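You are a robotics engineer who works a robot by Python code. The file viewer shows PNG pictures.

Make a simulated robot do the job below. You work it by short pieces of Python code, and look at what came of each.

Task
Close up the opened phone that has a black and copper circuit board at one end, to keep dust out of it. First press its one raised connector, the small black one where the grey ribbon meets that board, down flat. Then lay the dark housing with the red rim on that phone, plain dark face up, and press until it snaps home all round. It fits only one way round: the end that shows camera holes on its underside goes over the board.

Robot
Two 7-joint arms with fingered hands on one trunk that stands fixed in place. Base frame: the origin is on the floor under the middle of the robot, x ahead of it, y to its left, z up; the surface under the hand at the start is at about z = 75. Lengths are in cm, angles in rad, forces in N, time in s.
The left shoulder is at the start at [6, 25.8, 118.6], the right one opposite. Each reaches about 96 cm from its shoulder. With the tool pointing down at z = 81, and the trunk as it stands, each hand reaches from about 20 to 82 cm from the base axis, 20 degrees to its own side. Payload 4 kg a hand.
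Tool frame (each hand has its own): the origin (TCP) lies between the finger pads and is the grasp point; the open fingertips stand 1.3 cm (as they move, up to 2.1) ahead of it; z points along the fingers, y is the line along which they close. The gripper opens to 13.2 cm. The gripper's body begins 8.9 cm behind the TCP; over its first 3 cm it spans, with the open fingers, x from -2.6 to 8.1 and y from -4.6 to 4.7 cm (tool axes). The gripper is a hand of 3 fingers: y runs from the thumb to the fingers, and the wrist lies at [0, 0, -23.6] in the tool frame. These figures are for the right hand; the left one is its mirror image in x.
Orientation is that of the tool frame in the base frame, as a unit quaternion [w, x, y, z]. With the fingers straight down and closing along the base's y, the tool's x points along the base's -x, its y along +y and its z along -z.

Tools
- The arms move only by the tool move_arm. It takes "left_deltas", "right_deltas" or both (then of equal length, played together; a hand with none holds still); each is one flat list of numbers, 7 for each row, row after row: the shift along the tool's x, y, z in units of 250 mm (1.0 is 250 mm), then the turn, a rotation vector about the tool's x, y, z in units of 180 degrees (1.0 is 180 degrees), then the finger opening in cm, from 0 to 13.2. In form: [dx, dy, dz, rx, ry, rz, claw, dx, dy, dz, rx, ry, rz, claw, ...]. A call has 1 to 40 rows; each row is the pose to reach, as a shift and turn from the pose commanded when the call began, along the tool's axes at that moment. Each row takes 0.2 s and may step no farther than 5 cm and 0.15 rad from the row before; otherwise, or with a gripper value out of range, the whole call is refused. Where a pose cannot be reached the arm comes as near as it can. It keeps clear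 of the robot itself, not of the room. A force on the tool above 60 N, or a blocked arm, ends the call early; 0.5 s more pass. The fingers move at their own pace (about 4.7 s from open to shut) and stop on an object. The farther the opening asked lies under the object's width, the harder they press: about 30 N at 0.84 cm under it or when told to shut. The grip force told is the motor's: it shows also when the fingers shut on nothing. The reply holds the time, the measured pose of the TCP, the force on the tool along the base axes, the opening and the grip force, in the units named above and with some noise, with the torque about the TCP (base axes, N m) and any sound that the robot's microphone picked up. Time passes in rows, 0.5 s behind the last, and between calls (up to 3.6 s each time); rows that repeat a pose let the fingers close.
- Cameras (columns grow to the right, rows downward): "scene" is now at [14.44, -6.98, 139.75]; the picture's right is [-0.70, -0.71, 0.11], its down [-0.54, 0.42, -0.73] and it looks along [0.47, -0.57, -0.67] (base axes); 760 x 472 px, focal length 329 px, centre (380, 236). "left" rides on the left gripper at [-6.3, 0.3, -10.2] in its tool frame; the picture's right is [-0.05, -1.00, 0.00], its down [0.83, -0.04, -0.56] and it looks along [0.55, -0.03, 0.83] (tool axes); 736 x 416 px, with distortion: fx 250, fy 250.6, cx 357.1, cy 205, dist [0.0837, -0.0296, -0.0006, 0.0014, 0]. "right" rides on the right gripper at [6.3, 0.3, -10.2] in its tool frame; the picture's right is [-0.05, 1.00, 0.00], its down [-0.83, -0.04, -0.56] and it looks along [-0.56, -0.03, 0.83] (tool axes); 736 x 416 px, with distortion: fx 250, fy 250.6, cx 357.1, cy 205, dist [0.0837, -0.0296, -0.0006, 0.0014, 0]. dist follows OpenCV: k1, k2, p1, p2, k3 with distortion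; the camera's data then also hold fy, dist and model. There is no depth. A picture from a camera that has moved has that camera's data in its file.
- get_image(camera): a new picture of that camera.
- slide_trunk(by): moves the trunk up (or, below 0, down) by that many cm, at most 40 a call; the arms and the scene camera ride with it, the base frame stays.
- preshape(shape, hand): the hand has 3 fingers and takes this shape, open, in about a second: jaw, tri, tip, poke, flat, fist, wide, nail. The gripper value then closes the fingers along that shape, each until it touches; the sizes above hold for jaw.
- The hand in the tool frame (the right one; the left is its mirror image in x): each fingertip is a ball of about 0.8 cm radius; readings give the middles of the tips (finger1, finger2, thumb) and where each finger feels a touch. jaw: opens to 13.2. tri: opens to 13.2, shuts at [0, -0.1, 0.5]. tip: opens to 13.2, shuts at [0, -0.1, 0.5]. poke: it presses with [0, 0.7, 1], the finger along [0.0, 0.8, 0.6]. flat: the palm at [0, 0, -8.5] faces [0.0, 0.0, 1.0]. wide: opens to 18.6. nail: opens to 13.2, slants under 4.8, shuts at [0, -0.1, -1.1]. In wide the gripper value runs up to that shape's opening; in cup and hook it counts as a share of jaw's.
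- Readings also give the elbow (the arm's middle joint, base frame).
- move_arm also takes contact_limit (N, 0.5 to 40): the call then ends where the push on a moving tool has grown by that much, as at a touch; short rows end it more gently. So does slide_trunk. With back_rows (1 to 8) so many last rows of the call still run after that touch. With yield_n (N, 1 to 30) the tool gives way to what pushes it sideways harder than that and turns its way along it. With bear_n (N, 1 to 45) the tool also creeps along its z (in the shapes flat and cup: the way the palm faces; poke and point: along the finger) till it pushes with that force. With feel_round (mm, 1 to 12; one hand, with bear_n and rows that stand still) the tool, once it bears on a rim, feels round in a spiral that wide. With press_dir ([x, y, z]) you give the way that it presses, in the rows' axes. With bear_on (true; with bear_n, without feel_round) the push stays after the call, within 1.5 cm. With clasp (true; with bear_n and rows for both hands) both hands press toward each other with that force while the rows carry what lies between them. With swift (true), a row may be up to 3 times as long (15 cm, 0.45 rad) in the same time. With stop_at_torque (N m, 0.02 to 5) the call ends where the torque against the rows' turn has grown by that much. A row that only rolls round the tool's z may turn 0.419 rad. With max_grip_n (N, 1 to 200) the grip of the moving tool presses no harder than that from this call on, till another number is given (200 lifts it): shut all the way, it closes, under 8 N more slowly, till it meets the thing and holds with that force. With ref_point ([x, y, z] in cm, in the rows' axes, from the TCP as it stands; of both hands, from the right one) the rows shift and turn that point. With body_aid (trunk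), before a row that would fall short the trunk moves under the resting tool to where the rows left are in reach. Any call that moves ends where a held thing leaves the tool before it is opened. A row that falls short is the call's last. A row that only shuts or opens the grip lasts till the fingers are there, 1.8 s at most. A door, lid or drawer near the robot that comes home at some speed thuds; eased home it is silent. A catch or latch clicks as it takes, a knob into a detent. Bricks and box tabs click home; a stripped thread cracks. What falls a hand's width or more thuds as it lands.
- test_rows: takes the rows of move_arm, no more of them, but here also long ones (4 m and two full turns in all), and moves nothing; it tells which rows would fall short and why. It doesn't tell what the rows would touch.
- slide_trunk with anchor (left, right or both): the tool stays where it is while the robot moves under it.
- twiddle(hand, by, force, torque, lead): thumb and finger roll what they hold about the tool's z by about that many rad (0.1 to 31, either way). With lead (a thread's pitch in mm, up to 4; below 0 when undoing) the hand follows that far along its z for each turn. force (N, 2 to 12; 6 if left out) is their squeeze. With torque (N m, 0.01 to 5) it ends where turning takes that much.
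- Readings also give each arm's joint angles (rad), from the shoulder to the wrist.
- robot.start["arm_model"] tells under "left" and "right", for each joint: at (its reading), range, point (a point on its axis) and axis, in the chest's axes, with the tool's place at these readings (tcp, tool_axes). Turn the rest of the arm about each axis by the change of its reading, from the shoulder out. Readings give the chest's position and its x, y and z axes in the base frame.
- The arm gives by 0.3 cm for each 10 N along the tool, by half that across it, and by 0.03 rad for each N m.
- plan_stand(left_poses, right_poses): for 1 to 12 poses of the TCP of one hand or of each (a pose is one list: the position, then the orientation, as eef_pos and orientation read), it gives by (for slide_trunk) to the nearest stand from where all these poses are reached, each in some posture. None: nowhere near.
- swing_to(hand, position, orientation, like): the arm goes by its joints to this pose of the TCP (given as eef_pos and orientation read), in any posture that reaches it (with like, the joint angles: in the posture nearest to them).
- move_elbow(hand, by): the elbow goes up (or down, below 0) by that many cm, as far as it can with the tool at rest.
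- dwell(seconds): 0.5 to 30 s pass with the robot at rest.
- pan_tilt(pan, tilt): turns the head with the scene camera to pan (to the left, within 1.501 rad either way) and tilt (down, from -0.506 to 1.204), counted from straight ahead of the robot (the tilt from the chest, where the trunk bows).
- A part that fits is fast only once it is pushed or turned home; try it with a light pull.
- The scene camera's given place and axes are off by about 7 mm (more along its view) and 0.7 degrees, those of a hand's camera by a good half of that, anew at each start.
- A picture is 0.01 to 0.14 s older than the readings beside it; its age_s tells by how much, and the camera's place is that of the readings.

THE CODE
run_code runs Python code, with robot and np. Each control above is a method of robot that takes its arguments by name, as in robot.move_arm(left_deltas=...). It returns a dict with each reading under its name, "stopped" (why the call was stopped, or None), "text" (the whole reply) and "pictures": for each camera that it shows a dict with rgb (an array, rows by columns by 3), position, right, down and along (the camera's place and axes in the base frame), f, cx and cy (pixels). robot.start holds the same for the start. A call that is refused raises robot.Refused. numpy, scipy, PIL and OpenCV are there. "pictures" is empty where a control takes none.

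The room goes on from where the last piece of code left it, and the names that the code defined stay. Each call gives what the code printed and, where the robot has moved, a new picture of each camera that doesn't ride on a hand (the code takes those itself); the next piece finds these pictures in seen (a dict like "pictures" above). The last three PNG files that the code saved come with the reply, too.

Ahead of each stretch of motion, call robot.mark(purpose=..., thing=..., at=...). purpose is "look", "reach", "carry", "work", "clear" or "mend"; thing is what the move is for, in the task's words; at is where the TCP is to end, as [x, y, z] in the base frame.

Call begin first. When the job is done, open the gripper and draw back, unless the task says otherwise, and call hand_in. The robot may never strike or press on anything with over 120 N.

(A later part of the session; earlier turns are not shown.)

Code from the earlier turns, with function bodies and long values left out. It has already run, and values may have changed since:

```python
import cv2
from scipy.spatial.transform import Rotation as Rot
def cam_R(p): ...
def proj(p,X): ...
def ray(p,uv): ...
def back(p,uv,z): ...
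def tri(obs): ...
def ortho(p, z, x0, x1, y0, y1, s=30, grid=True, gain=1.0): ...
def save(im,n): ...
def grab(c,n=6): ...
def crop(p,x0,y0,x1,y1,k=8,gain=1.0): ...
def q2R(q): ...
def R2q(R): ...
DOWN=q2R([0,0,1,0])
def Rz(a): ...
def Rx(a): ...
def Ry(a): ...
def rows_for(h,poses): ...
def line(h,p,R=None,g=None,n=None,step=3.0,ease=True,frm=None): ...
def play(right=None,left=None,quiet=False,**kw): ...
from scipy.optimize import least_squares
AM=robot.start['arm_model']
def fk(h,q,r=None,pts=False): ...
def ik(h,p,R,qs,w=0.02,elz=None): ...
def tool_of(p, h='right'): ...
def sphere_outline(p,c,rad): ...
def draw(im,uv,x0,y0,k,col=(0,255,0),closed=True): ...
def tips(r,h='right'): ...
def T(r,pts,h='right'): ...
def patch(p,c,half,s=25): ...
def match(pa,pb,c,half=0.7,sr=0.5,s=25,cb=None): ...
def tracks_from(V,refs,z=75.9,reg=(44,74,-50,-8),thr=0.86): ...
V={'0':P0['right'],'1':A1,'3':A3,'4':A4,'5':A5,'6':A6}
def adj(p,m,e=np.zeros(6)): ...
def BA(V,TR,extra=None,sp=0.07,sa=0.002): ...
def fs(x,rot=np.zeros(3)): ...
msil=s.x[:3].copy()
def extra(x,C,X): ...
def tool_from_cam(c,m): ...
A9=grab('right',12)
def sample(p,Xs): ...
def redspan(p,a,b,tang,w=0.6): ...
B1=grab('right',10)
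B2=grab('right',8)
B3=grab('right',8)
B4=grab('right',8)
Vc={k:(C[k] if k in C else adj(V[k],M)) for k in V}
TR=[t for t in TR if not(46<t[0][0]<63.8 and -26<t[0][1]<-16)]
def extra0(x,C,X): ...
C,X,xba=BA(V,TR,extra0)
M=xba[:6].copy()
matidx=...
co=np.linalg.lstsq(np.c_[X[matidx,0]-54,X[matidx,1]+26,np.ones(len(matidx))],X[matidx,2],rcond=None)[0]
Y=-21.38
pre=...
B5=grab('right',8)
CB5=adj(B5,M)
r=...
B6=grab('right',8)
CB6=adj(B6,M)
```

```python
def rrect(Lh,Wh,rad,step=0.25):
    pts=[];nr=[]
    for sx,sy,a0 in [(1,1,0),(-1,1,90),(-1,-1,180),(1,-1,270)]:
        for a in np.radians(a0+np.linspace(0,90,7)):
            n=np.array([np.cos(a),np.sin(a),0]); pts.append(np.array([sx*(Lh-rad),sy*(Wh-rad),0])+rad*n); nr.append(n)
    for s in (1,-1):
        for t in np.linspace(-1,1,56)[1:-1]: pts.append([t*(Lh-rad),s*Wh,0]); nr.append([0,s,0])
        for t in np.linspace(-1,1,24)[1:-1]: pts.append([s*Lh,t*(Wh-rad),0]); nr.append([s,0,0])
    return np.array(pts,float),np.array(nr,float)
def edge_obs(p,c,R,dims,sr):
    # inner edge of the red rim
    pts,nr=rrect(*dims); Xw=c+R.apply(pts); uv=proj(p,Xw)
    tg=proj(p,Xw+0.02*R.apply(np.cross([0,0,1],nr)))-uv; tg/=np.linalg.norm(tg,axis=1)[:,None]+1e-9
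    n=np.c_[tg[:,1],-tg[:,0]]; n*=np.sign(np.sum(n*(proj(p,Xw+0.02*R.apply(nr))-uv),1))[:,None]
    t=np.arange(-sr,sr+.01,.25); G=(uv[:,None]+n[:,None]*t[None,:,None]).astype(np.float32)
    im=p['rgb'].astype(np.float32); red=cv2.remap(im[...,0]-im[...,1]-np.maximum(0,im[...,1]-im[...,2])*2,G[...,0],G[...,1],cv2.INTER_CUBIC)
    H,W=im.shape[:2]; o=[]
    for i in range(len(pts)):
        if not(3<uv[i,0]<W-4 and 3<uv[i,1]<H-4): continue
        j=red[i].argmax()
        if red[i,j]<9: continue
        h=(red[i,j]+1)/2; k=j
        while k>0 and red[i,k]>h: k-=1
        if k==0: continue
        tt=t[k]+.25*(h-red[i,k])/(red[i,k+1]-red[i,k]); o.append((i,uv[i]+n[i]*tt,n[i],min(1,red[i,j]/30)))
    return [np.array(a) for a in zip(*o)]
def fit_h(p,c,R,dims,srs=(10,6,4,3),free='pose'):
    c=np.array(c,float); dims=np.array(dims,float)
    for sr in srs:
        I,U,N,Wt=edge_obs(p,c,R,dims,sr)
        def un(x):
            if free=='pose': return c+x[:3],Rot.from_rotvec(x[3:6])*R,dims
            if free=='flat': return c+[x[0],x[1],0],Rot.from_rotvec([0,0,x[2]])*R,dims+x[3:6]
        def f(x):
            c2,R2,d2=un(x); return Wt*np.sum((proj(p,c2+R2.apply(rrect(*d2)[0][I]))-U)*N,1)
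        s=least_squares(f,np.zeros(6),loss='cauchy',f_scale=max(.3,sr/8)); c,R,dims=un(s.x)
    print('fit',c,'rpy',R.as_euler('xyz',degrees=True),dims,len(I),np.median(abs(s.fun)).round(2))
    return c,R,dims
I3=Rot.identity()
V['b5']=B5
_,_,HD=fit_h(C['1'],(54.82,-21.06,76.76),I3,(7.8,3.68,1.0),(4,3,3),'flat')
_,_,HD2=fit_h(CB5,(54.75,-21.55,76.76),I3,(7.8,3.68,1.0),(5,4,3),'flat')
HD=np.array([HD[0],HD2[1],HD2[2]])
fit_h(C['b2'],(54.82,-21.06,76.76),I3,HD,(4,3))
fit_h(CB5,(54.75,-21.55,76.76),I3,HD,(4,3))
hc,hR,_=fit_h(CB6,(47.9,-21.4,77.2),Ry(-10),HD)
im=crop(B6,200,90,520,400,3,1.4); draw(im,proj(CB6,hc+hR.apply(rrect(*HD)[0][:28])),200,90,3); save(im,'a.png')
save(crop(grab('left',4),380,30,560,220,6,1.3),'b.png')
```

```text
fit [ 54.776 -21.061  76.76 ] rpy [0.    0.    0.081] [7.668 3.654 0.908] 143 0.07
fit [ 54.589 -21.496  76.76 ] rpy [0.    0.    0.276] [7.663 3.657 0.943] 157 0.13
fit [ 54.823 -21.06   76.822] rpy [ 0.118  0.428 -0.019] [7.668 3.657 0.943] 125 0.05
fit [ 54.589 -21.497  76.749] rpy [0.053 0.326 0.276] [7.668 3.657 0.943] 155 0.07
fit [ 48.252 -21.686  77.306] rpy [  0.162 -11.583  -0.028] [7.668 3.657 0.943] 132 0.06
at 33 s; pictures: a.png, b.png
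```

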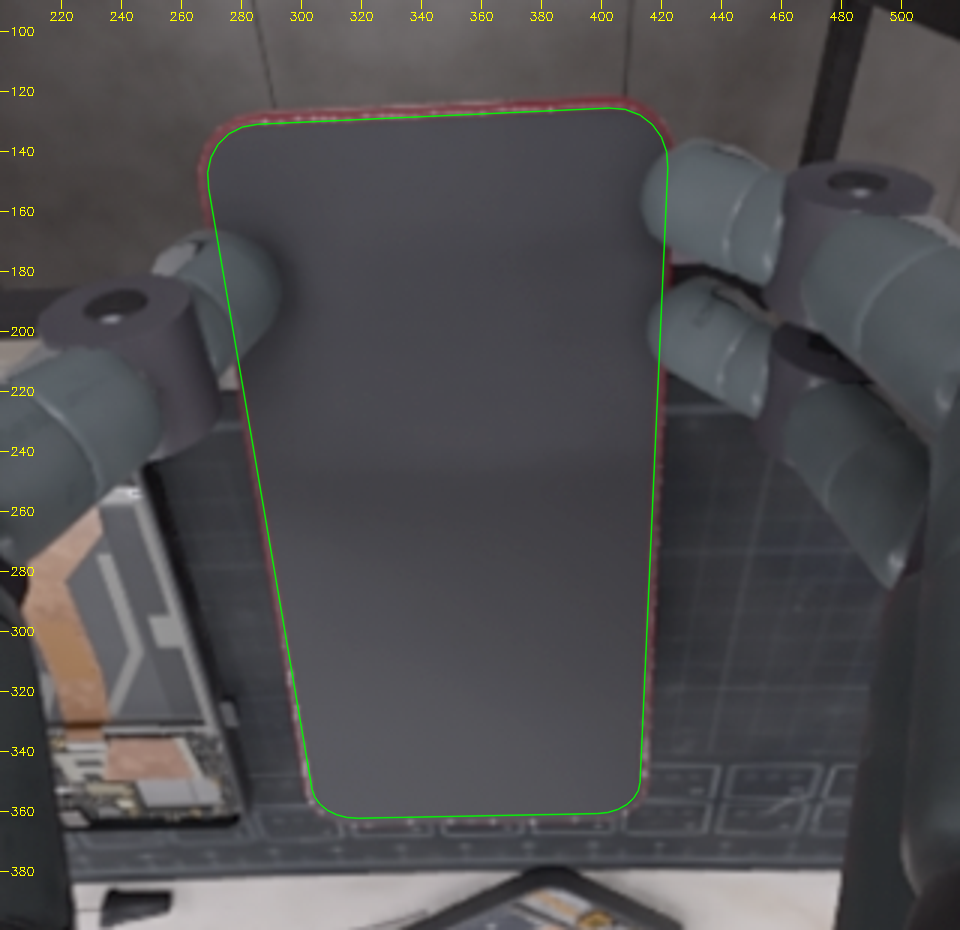

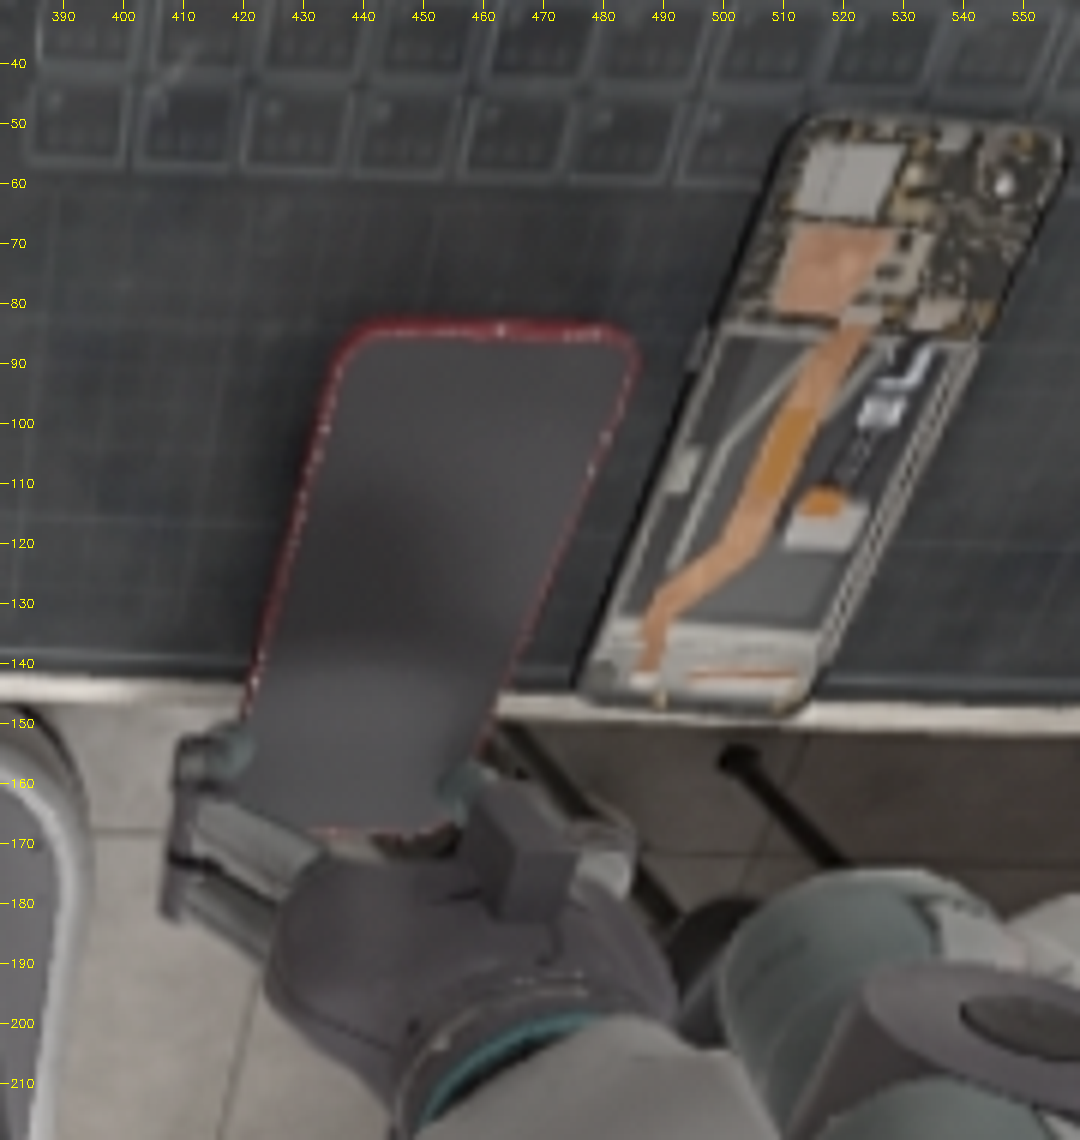

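```python
robot.mark(purpose='mend',thing='dark housing with the red rim',at=[43.0,-21.45,78.1])
ps=[(np.array([43.0,-21.1,z]),DOWN,6.8) for z in (77.6,77.78,77.96,78.12)]
r=play(ps,quiet=True); print(r['stopped'],r['right_eef_pos'],r['right_grip_width'])
r=play([(np.array([43.0,y,78.15]),DOWN,8.9) for y in (-21.2,-21.3,-21.4,-21.45)]); rB7=r
B7=grab('right',8); CB7=adj(B7,M)
print(r['stopped'],tool_from_cam(CB7,M)[0])
hc,hR,_=fit_h(CB7,(48.4,-21.7,76.76),I3,HD)
save(crop(B7,60,40,620,380,3,1.4),'a.png')
```

```text
stopped in row 4 (right hand): the held thing left the tool; the commanded pose is now the measured one [42.99, -21.29, 78.05] 6.58
t: 35.9
right_eef_pos: [43.14, -21.45, 78.06]
right_orientation: [0.0, -0.001, 1.0, 0.0]
right_contact_force: [-0.5, 0.1, -0.6]
right_wrist_torque: [-0.02, 0.0, -0.02]
right_grip_width: 8.42
right_gripper_force: 0.1
right_shape: jaw
right_fingertips: [[1.17, 5.21, 0.52], [-1.18, 5.18, 0.51], [-0.05, -5.33, 0.39]]
right_joint angles: [0.768, 0.923, -0.894, 1.969, -2.11, 1.627, 2.409]
right_elbow: [20.43, -51.65, 101.67]
right joints allow a turn about the tool's z of: [0.873, -5.411]
chest position: [2.53, -0.18, 119.18]
None [ 42.922 -21.294  78.223]
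fit [ 48.265 -21.643  76.79 ] rpy [-0.02   0.39  -0.599] [7.668 3.657 0.943] 156 0.08
at 36 s; pictures: scene, a.png
```

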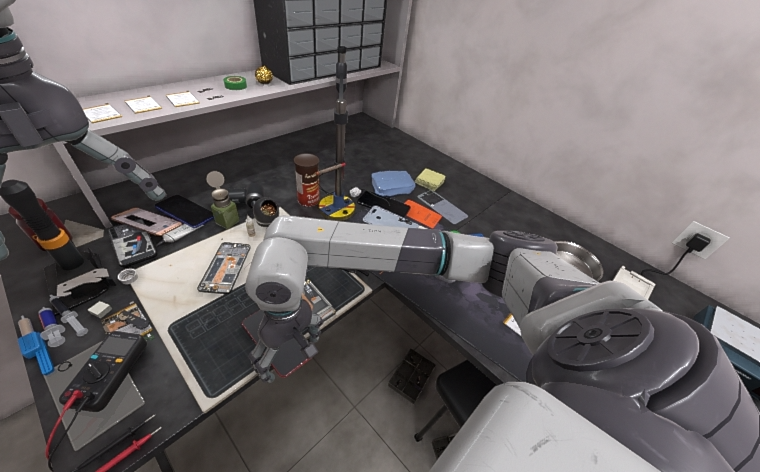

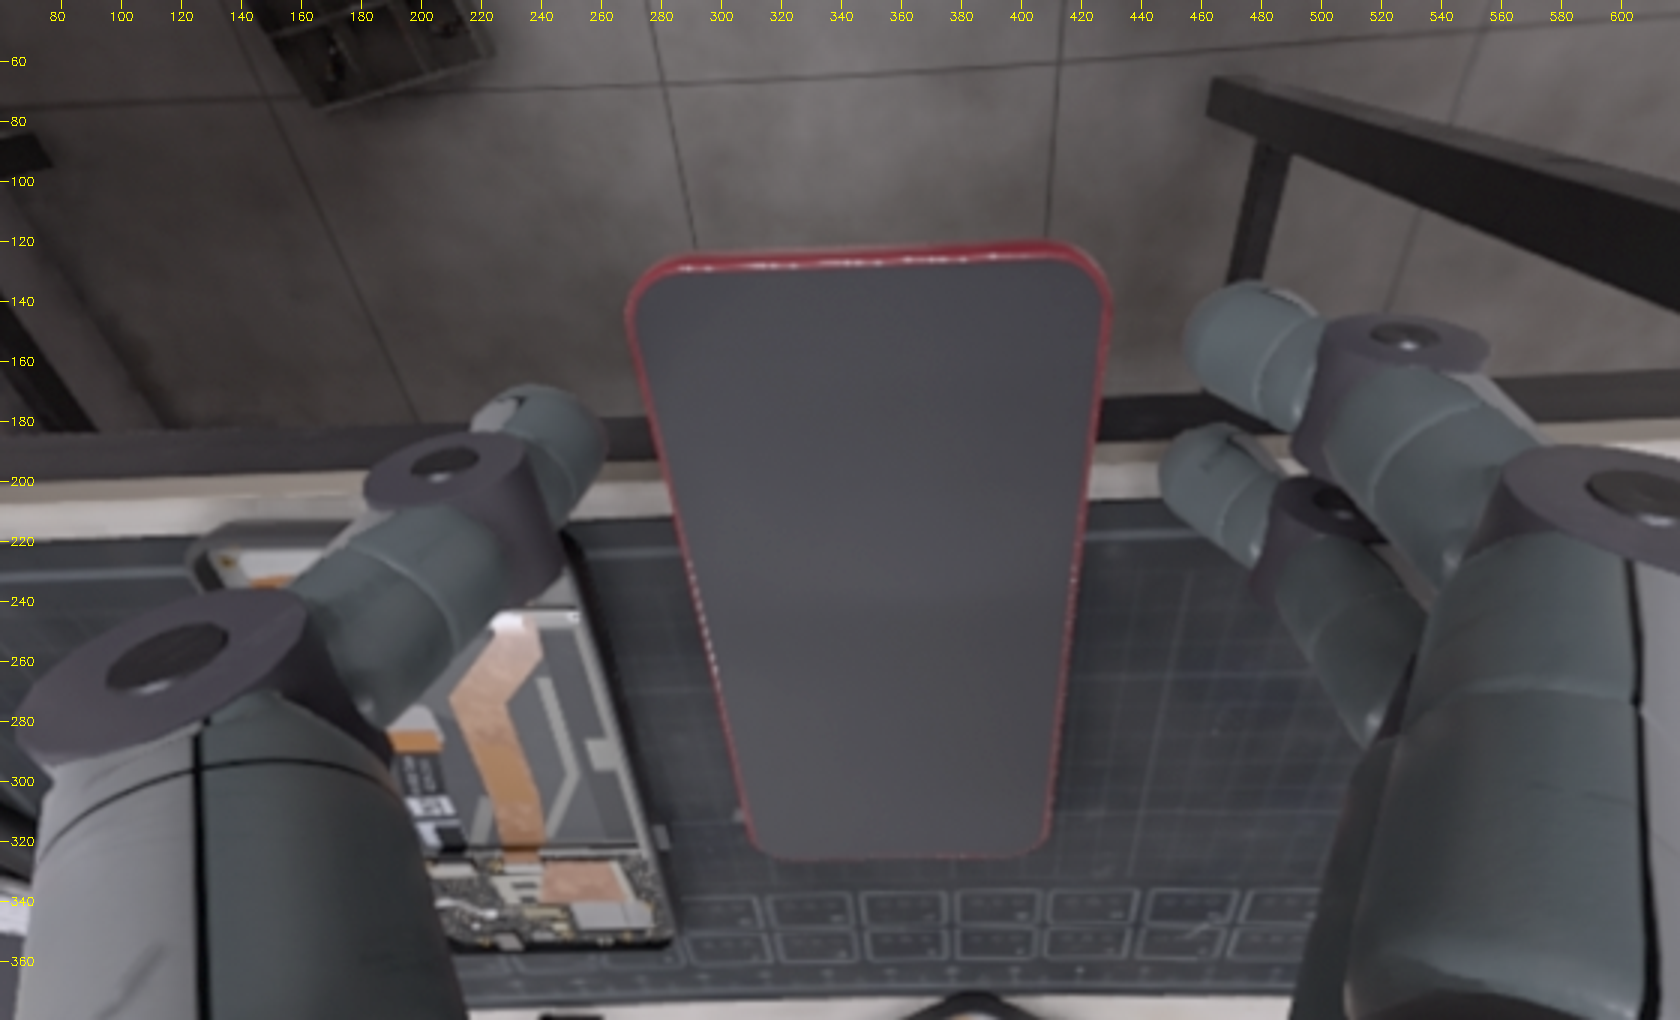

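```python
RG=Rz(-0.6)*DOWN
robot.mark(purpose='reach',thing='dark housing with the red rim',at=[42.92,-21.62,76.87])
r=play([(np.array([42.92,-21.62,z]),RG,8.9) for z in (77.8,77.45,77.2,77.0,76.87)],contact_limit=3); rB8=r
B8=grab('right',8); CB8=adj(B8,M)
print(r['stopped'],tool_from_cam(CB8,M)[0])
hc,hR,_=fit_h(CB8,hc,hR,HD,(5,3))
def inhand(p,hc,hR):
    tp,tR=tool_from_cam(p,M); o=tR.inv().apply(hc-tp); Rr_=tR.inv()*hR
    print('in hand',o,'rpy',(DOWN*Rr_).as_euler('xyz',degrees=True)); return o,Rr_
inhand(CB8,hc,hR)
save(crop(B8,60,40,620,380,3,1.4),'a.png')
```

```text
t: 37.2
right_eef_pos: [42.8, -21.42, 76.88]
right_orientation: [-0.001, 0.004, 1.0, 0.0]
right_contact_force: [0.1, 0.2, 0.1]
right_wrist_torque: [0.0, 0.03, 0.05]
right_grip_width: 8.42
right_gripper_force: 0.1
right_shape: jaw
right_fingertips: [[1.17, 5.21, 0.52], [-1.18, 5.18, 0.51], [-0.05, -5.33, 0.39]]
right_joint angles: [0.749, 0.923, -0.902, 1.958, -2.126, 1.602, 2.412]
right_elbow: [20.29, -51.39, 101.17]
right joints allow a turn about the tool's z of: [1.047, -5.585]
chest position: [2.53, -0.18, 119.18]
None [ 42.707 -21.409  76.875]
fit [ 48.243 -21.695  76.708] rpy [ 0.121  0.36  -0.544] [7.668 3.657 0.943] 156 0.09
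in hand [-5.538 -0.247  0.144] rpy [ 0.091  0.132 -0.137]
at 37 s; pictures: scene, a.png
```

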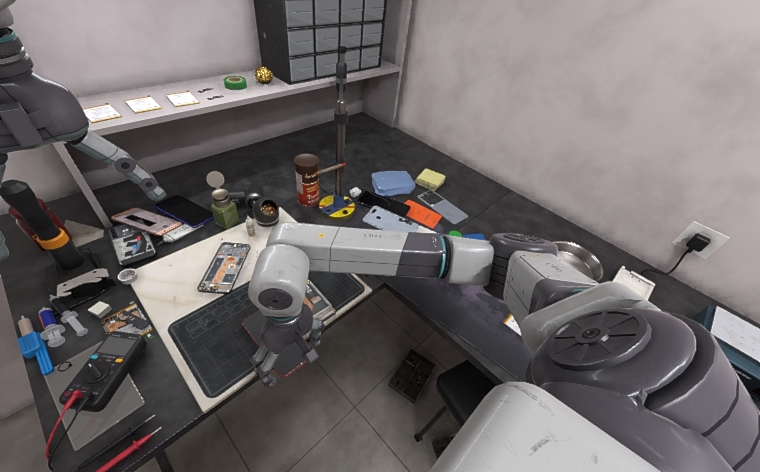

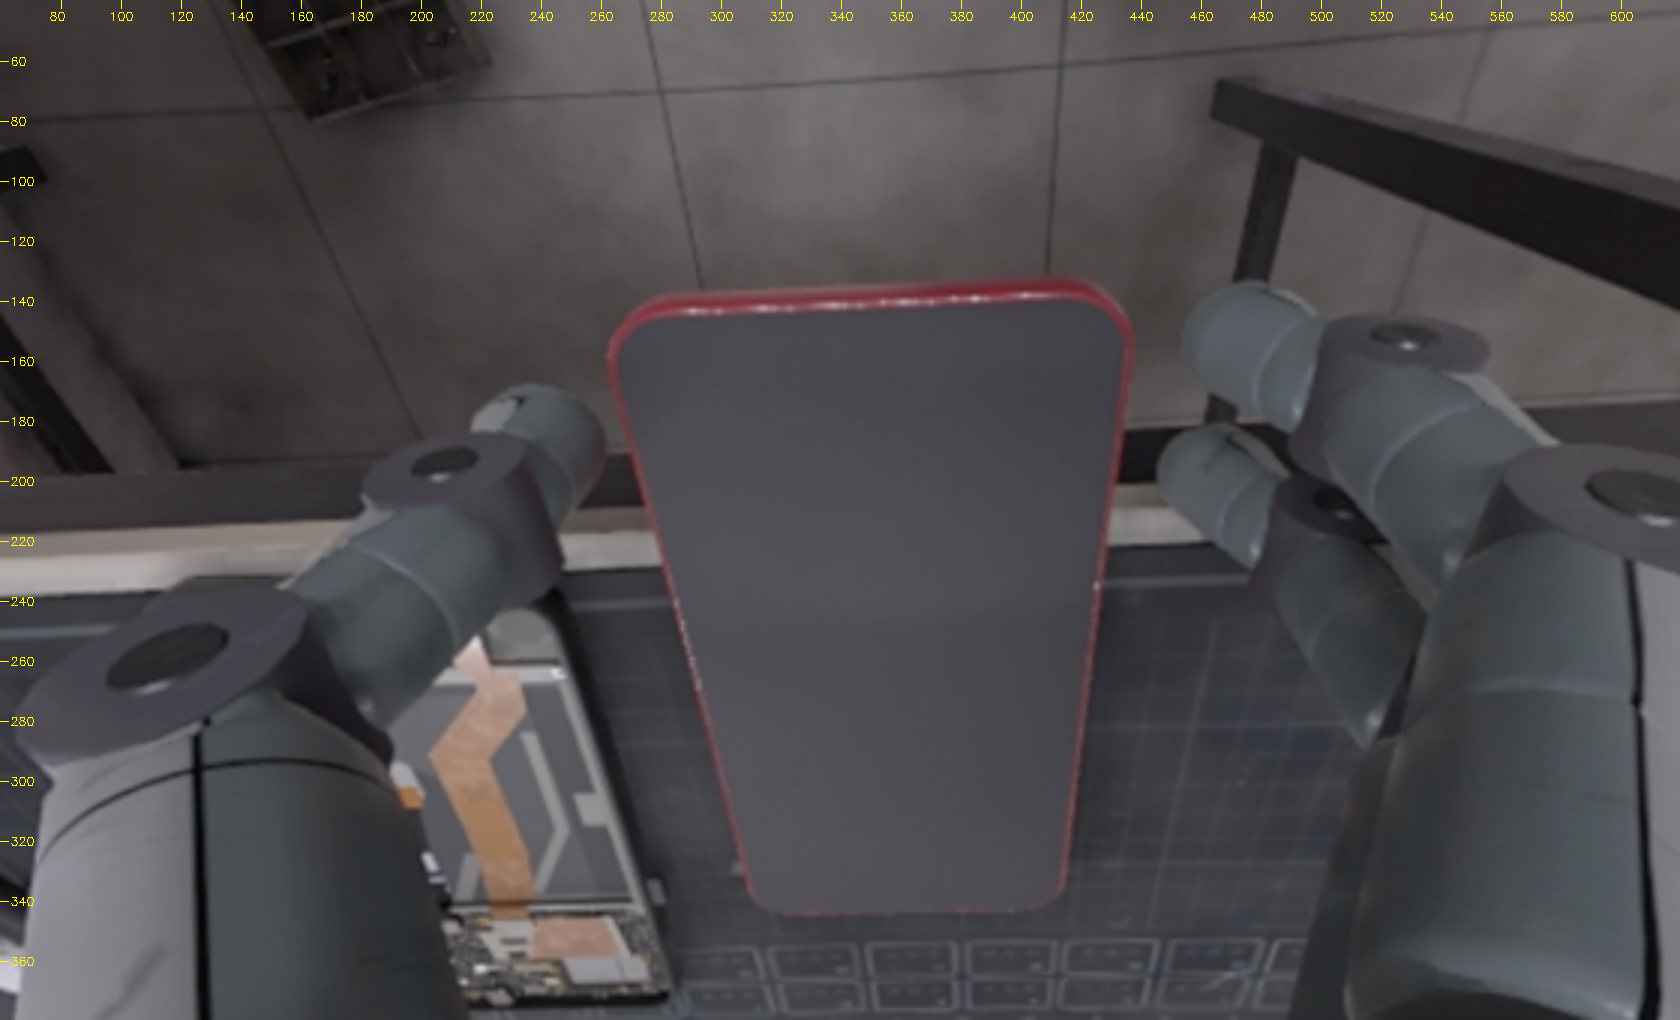

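```python
G=np.array([43.1,-21.72,76.9])
robot.mark(purpose='reach',thing='dark housing with the red rim',at=list(G))
r=play([(G,RG,6.4)]*4,max_grip_n=14); rB9=r
B9=grab('right',8); CB9=adj(B9,M)
print(r['stopped'],tool_from_cam(CB9,M)[0])
hc,hR,_=fit_h(CB9,hc,hR,HD,(6,4,3))
HO,HR=inhand(CB9,hc,hR)
save(crop(B9,60,40,620,380,3,1.4),'a.png')
```

```text
t: 38.4
right_eef_pos: [43.02, -21.55, 76.89]
right_orientation: [-0.001, 0.004, 1.0, -0.001]
right_contact_force: [0.3, 0.2, 0.4]
right_mean force: [0.2, -0.02, 0.16]
right_wrist_torque: [-0.03, 0.0, 0.01]
right_grip_width: 7.09
right_gripper_force: 14.1
right_shape: jaw
right_fingertips: [[1.18, 4.33, 0.5], [-1.22, 4.31, 0.49], [0.0, -4.64, 0.4]]
right_touch: [[1.16, 3.69, 0.56], [-1.07, 3.66, 0.51], [0.03, -3.89, 0.4]]
right_joint angles: [0.75, 0.925, -0.901, 1.955, -2.122, 1.602, 2.407]
right_elbow: [20.28, -51.59, 101.31]
right joints allow a turn about the tool's z of: [1.047, -5.585]
chest position: [2.53, -0.18, 119.18]
None [ 42.955 -21.569  76.939]
fit [ 48.349 -21.811  76.744] rpy [ 0.696  0.317 -0.811] [7.668 3.657 0.943] 149 0.08
in hand [-5.396 -0.201  0.177] rpy [ 0.589  0.133 -0.367]
at 38 s; pictures: scene, a.png
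```

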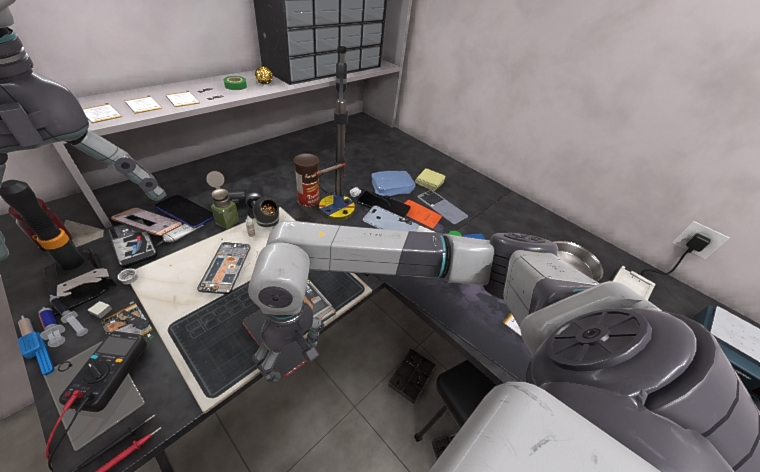

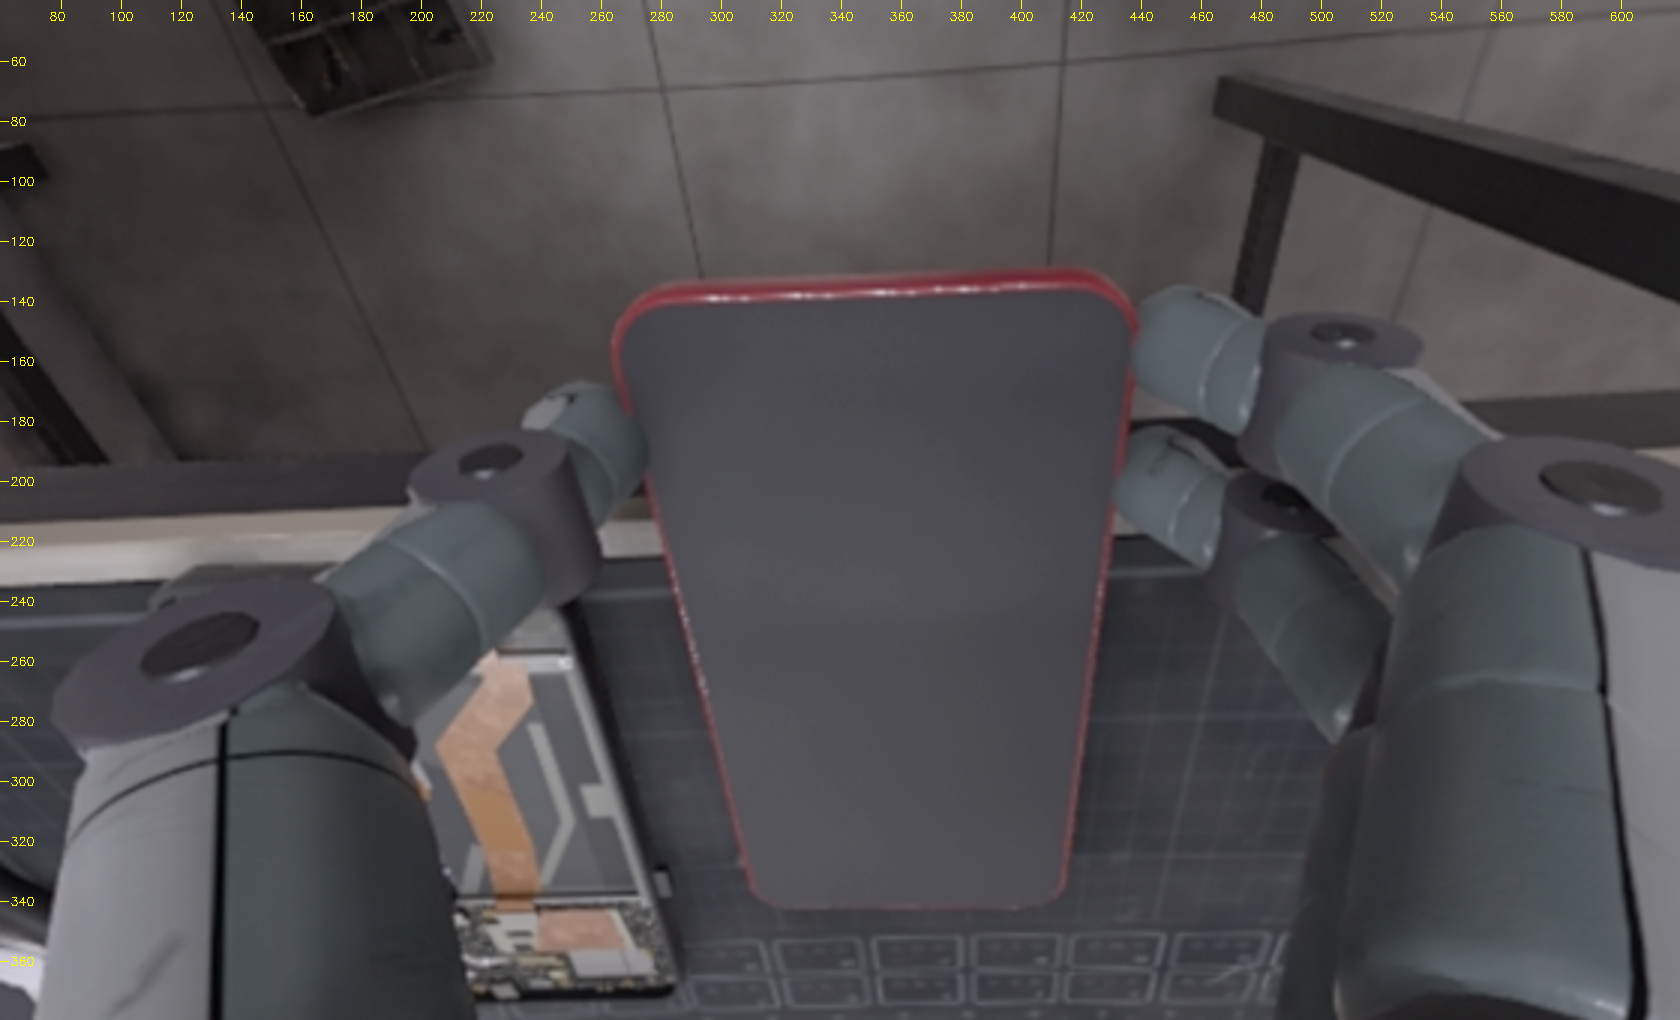

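```python
robot.mark(purpose='carry',thing='dark housing with the red rim',at=[45,-22,80.5])
r=play([(G+np.array(d),RG,6.4) for d in [(0,0,.4),(0,0,1.1),(.4,0,1.9),(1.1,-.1,2.8),(1.9,-.3,3.6)]]); rC1=r
C1p=grab('right',8); CC1=adj(C1p,M)
tp,tR=tool_from_cam(CC1,M); print(r['stopped'],tp)
hc,hR,_=fit_h(CC1,tp+tR.apply(HO),tR*HR,HD,(8,5,3))
HO,HR=inhand(CC1,hc,hR)
save(crop(C1p,0,0,736,416,2,1.4),'a.png')
Lc=grab('left',2); Sc=grab('scene',2)
```

```text
t: 39.8
right_eef_pos: [44.84, -21.89, 80.37]
right_orientation: [-0.001, 0.004, 1.0, -0.001]
right_contact_force: [-0.2, -0.8, -0.7]
right_wrist_torque: [0.0, 0.01, 0.01]
right_grip_width: 7.08
right_gripper_force: 13.7
right_shape: jaw
right_fingertips: [[1.18, 4.33, 0.5], [-1.22, 4.31, 0.49], [0.0, -4.64, 0.4]]
right_touch: [[1.2, 3.64, 0.51], [-1.14, 3.73, 0.46], [0.05, -3.86, 0.44]]
right_joint angles: [0.813, 0.911, -0.866, 1.937, -2.073, 1.672, 2.386]
right_elbow: [21.93, -51.45, 101.98]
right joints allow a turn about the tool's z of: [0.873, -5.411]
chest position: [2.55, -0.18, 119.18]
None [ 44.906 -21.902  80.461]
fit [ 50.302 -22.149  80.161] rpy [ 0.473  1.356 -0.726] [7.668 3.657 0.943] 144 0.09
in hand [-5.398 -0.211  0.283] rpy [ 0.479  1.179 -0.347]
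at 40 s; pictures: scene, a.png
```

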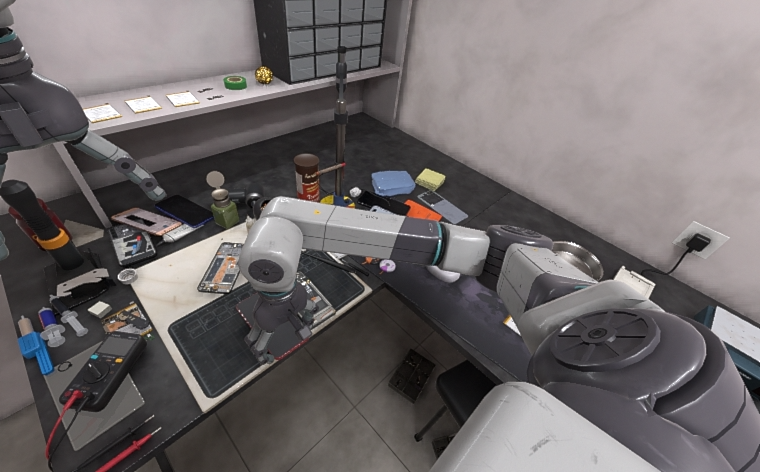

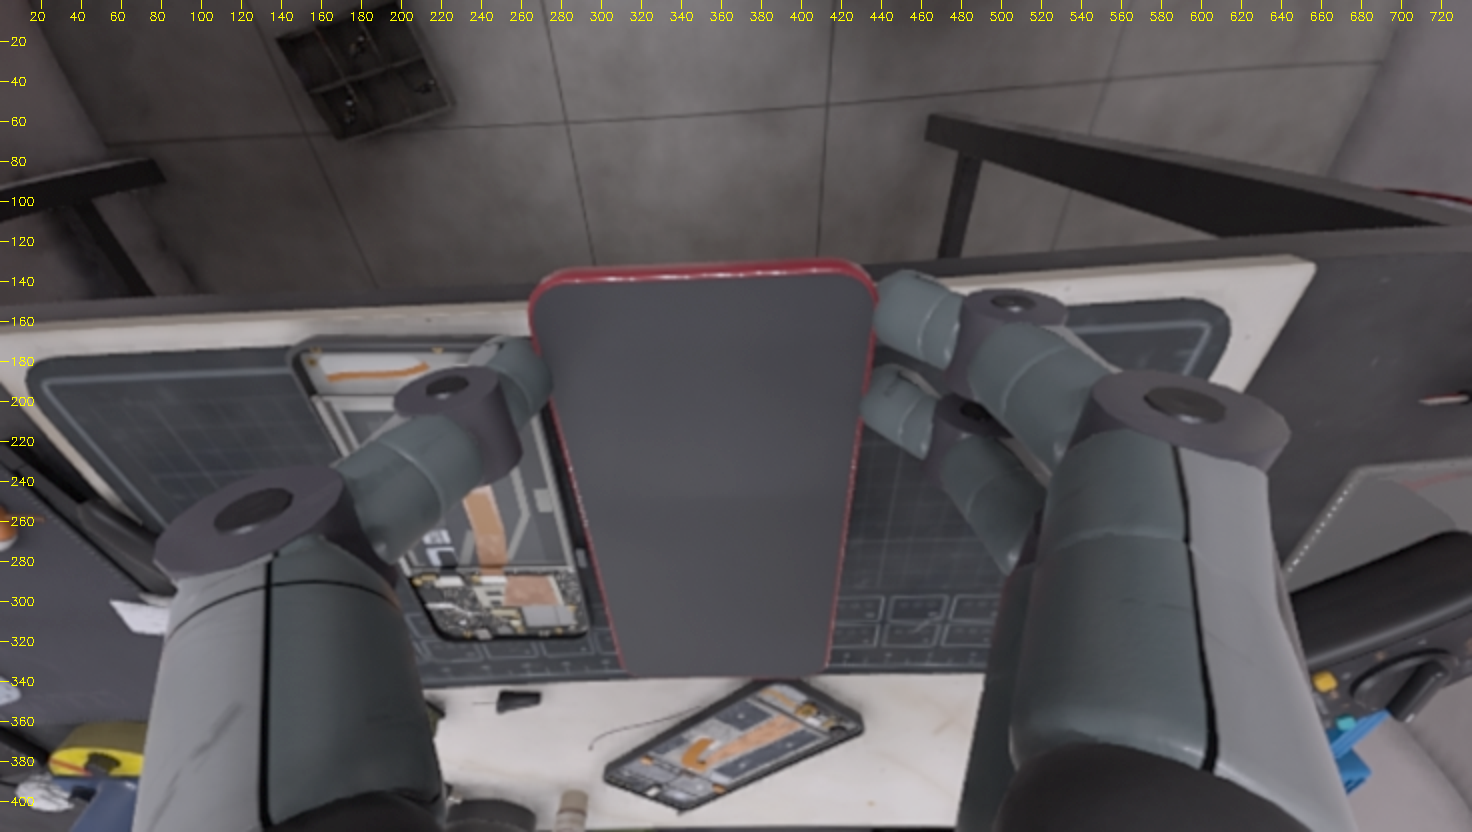

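```python
from scipy.optimize import minimize
qc=np.array(rC1['right_joint angles']); rg=np.array(AM['right']['range'])
off=np.array(rC1['right_eef_pos'])-fk('right',qc)[0]; print(off)
ql=np.array(rC1['left_joint angles']); LP=fk('left',ql,pts=True)
def segd(p,a,b):
    t=np.clip(np.dot(p-a,b-a)/np.dot(b-a,b-a),0,1); return np.linalg.norm(p-a-t*(b-a))
lt=tips(rC1,'left'); lpalm=T(rC1,[0,0,-10],'left')
caps=[(LP[3],LP[5],7),(LP[5],lpalm,7),(lpalm,lt[0],2),(lpalm,lt[1],2),(lpalm,lt[2],2)]
def state(q):
    p,R=fk('right',q); p=p+off
    cs=p+R.apply([[2.4,3.8,.5],[2.4,-4,.5],[-13.2,3.8,.5],[-13.2,-4,.5],[-5.4,0,.5]])
    body=p+R.apply([[0,6.5,-3],[0,-6.5,-3],[8,0,-10]])
    return p,R,cs,body
def plan(cam,name,res):
    def cons(q):
        p,R,cs,body=state(q); n=R.apply([0,0,1]); o=[]
        d=cam['position']-cs[4]; D=np.linalg.norm(d); o.append((n@d/D-res)*10)
        o+=[min(segd(x,a,b)-r_ for a,b,r_ in caps)-6 for x in list(cs)+list(body)]
        o+=list(cs[:,2]-86); o.append(cs[4,0]-46); o+=list(70-cs[:,0])
        J=fk('right',q,pts=True); o+=[J[5][2]-95,J[3][2]-96]
        uv=proj(cam,cs)
        if name=='scene': o+=list((uv[:,0]-20)/20)+list((450-uv[:,1])/20)
        if name=='lefta': o+=list((165-uv[:,1])/20)+list((uv[:,1]-8)/20)+list((720-uv[:,0])/20)
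        if name=='leftb': o+=list((490-uv[:,0])/20)+list((uv[:,1]-8)/20)
        return np.array(o)
    s=minimize(lambda q:np.sum(((q-qc)*[1.5,1.5,1,1.3,1,1,.7])**2),qc+[0,0,0,0,.5,-.3,0],constraints={'type':'ineq','fun':cons},bounds=list(zip(rg[:,0]+.1,rg[:,1]-.1)),method='SLSQP',options={'maxiter':100})
    p,R,cs,body=state(s.x)
    print(name,res,s.success,round(s.fun,2),s.x,'tcp',p,'n',R.apply([0,0,1]),'long',R.apply([-1,0,0]),'rot',np.degrees((R*RG.inv()).magnitude()).round(),'D',np.linalg.norm(cam['position']-cs[4]).round(),proj(cam,cs[4]),'wrist',fk('right',s.x,pts=True)[5])
    return s.x
SOL={}
for res in (0.35,0.5):
    for cam,name in ((Sc,'scene'),(Lc,'lefta'),(Lc,'leftb')): SOL[name,res]=plan(cam,name,res)
```

```text
[ 0.153 -0.251 -0.328]
scene 0.35 True 1.99 [ 0.769  0.768 -0.483  1.621 -0.812  1.856  2.356] tcp [ 42.172 -18.009 108.416] n [-0.57   0.787 -0.238] long [ 0.762  0.397 -0.512] rot 76.0 D 47.0 [229.316 270.886] wrist [ 55.486 -36.349 114.357]
lefta 0.35 True 3.22 [ 0.541  1.294 -0.683  2.149 -2.174  0.068  2.631] tcp [ 55.324 -15.382  99.614] n [ 0.742  0.653 -0.151] long [ 0.56  -0.481  0.674] rot 81.0 D 23.0 [529.786 107.332] wrist [ 37.629 -30.559 103.502]
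leftb 0.35 True 2.55 [ 0.395  0.8   -0.232  1.834 -0.818  1.308  2.425] tcp [ 46.514 -15.552 108.37 ] n [-0.079  0.996 -0.035] long [ 0.833  0.047 -0.551] rot 92.0 D 22.0 [465.573 213.797] wrist [ 48.229 -38.844 109.516]
scene 0.5 True 2.39 [ 0.742  0.749 -0.489  1.56  -0.698  1.884  2.385] tcp [ 42.621 -19.327 108.992] n [-0.606  0.791 -0.089] long [ 0.682  0.458 -0.57 ] rot 85.0 D 47.0 [236.056 265.586] wrist [ 56.779 -37.765 111.415]
lefta 0.5 True 3.88 [ 0.404  1.154 -0.63   2.078 -2.139 -0.135  2.521] tcp [ 55.758 -13.679 100.012] n [0.751 0.659 0.046] long [ 0.497 -0.61   0.617] rot 93.0 D 22.0 [517.005 106.005] wrist [ 37.864 -28.999  99.251]
leftb 0.5 True 4.02 [ 0.261  0.87  -0.557  2.21  -1.745 -0.024  2.902] tcp [ 50.01   -4.759 105.79 ] n [0.678 0.719 0.154] long [ 0.716 -0.6   -0.356] rot 113.0 D 20.0 [380.142 165.707] wrist [ 33.833 -21.491 102.482]
at 40 s; pictures: none, as the robot has not moved
```

```python
pL,RL,_,_=state(SOL['lefta',0.35])
ps=line('right',pL,RL,6.4)
t=robot.test_rows(right_deltas=rows_for('right',ps))['text']; print(len(ps),t)
pts=[[2.4,3.8,.8],[2.4,-4,.8],[-13.2,3.8,.8],[-13.2,-4,.8],[-5.4,0,.5],[0,6.5,-3],[0,-6.5,-3],[8,0,-10]]
cl=min(min(segd(x,a,b)-r_ for a,b,r_ in caps for x in p+R.apply(pts)) for p,R,g in ps)
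cw=min(min(segd(x,a,b)-r_-6.5 for a,b,r_ in caps for x in p+R.apply([[0,0,-12],[0,0,-23.6]])) for p,R,g in ps)
print(cl,cw,min((p+R.apply(pts))[:,2].min() for p,R,g in ps))
if t.startswith('every row') and min(cl,cw)>4:
    robot.mark(purpose='look',thing="camera holes on the housing's underside",at=list(pL))
    r=play(ps); rC2=r
    LU=grab('left',10); C2p=grab('right',6)
    save(crop(LU,420,20,640,230,5,1.5),'a.png')
    CC2=adj(C2p,M); tp,tR=tool_from_cam(CC2,M)
    hc,hR,_=fit_h(CC2,tp+tR.apply(HO),tR*HR,HD,(8,5,3)); inhand(CC2,hc,hR)
    print('held end',proj(LU,tp+tR.apply([2.4,0,.5])),'free end',proj(LU,tp+tR.apply([-13.2,0,.5])))
```

```text
16 every row is in reach
right fingertips at the last pose, as now bent (base frame): [[53.4, -11.8, 101.9], [54.8, -13.0, 103.5], [57.3, -17.7, 96.3]]
6.002007773077313 7.668197219240184 79.8427685045538
t: 44.3
right_eef_pos: [55.3, -15.34, 99.65]
right_orientation: [0.467, 0.036, 0.758, 0.454]
right_contact_force: [0.6, 0.5, 0.2]
right_wrist_torque: [0.03, 0.01, 0.03]
right_grip_width: 7.08
right_gripper_force: 14.3
right_shape: jaw
right_fingertips: [[1.18, 4.33, 0.5], [-1.22, 4.31, 0.49], [0.0, -4.64, 0.4]]
right_touch: [[1.26, 3.7, 0.55], [-1.09, 3.73, 0.41], [0.02, -3.89, 0.41]]
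right_joint angles: [0.384, 1.241, -0.592, 2.121, -1.724, 0.045, 2.086]
right_elbow: [11.47, -57.52, 106.92]
right joints allow a turn about the tool's z of: [1.571, -6.283]
chest position: [2.37, -0.18, 119.24]
fit [ 58.442 -17.82  103.23 ] rpy [ 78.118 -41.88  -39.793] [7.668 3.657 0.943] 148 0.07
in hand [-5.408 -0.209  0.234] rpy [ 0.371  0.51  -0.424]
held end [438.562 142.885] free end [718.897  41.471]
at 44 s; pictures: scene, a.png
```

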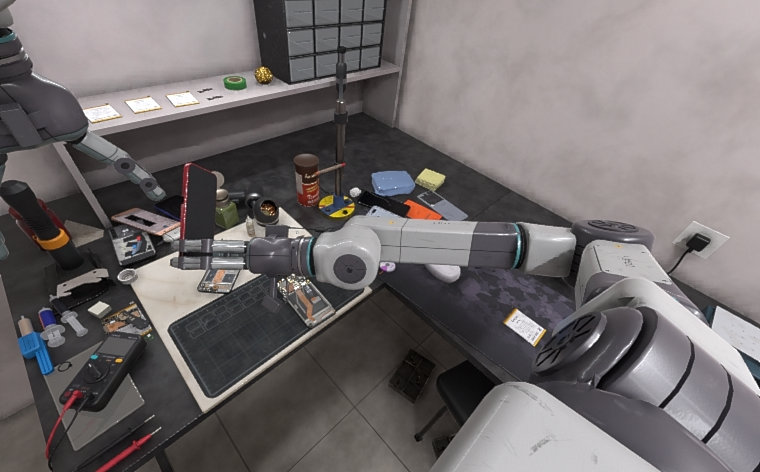

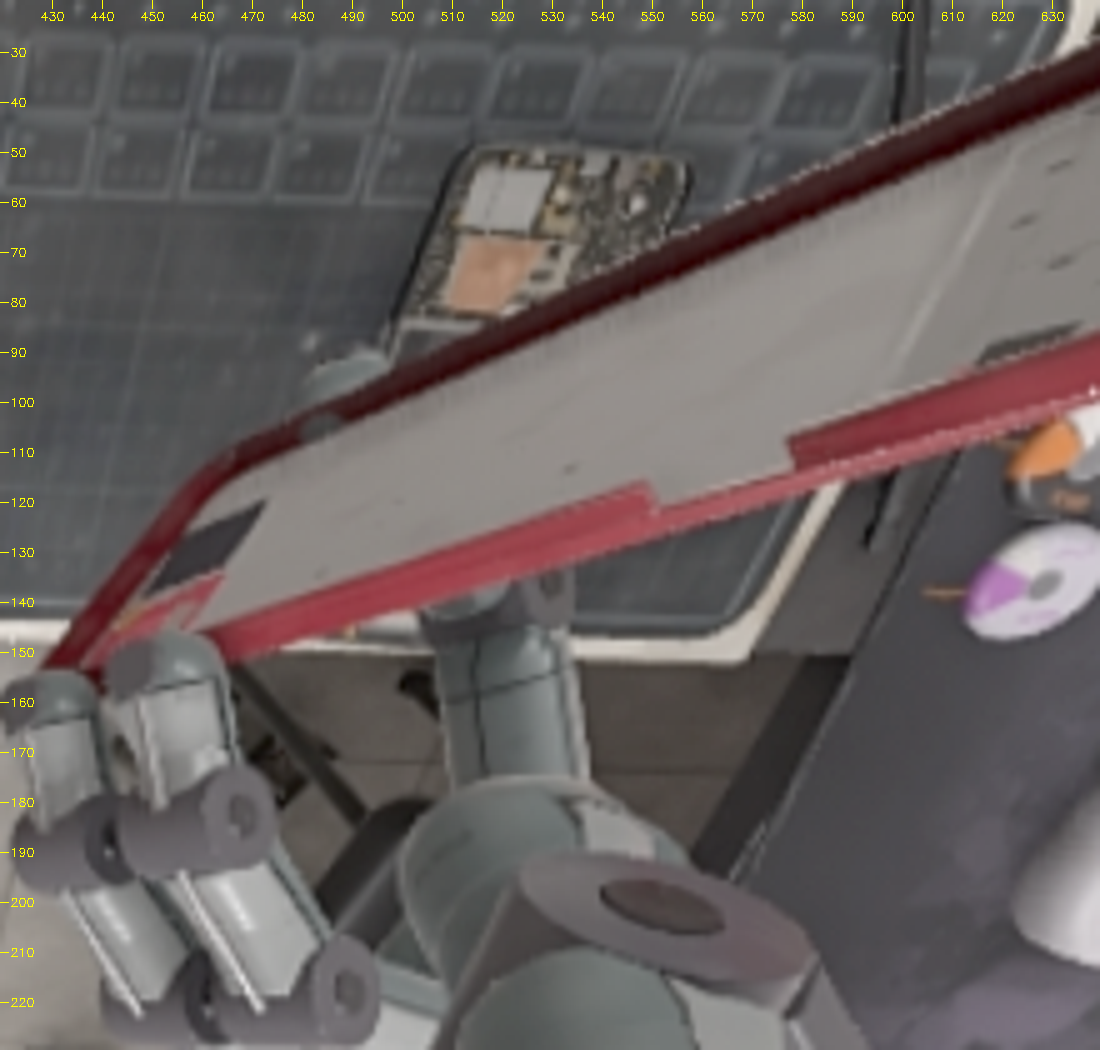

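```python
save(crop(LU,410,0,736,190,5,1.3),'a.png')
xs=np.linspace(9.5,-9.5,950); ys=np.linspace(7,-7,700)
Gd=np.stack(list(np.meshgrid(xs,ys,indexing='ij'))+[np.full((950,700),-0.15)],-1)
im=sample(LU,(hc+hR.apply(Gd.reshape(-1,3))).reshape(950,700,3))
save((255*(np.clip(im,0,255)/255)**.75).astype(np.uint8),'b.png')
```

```text
at 44 s; pictures: a.png, b.png
```

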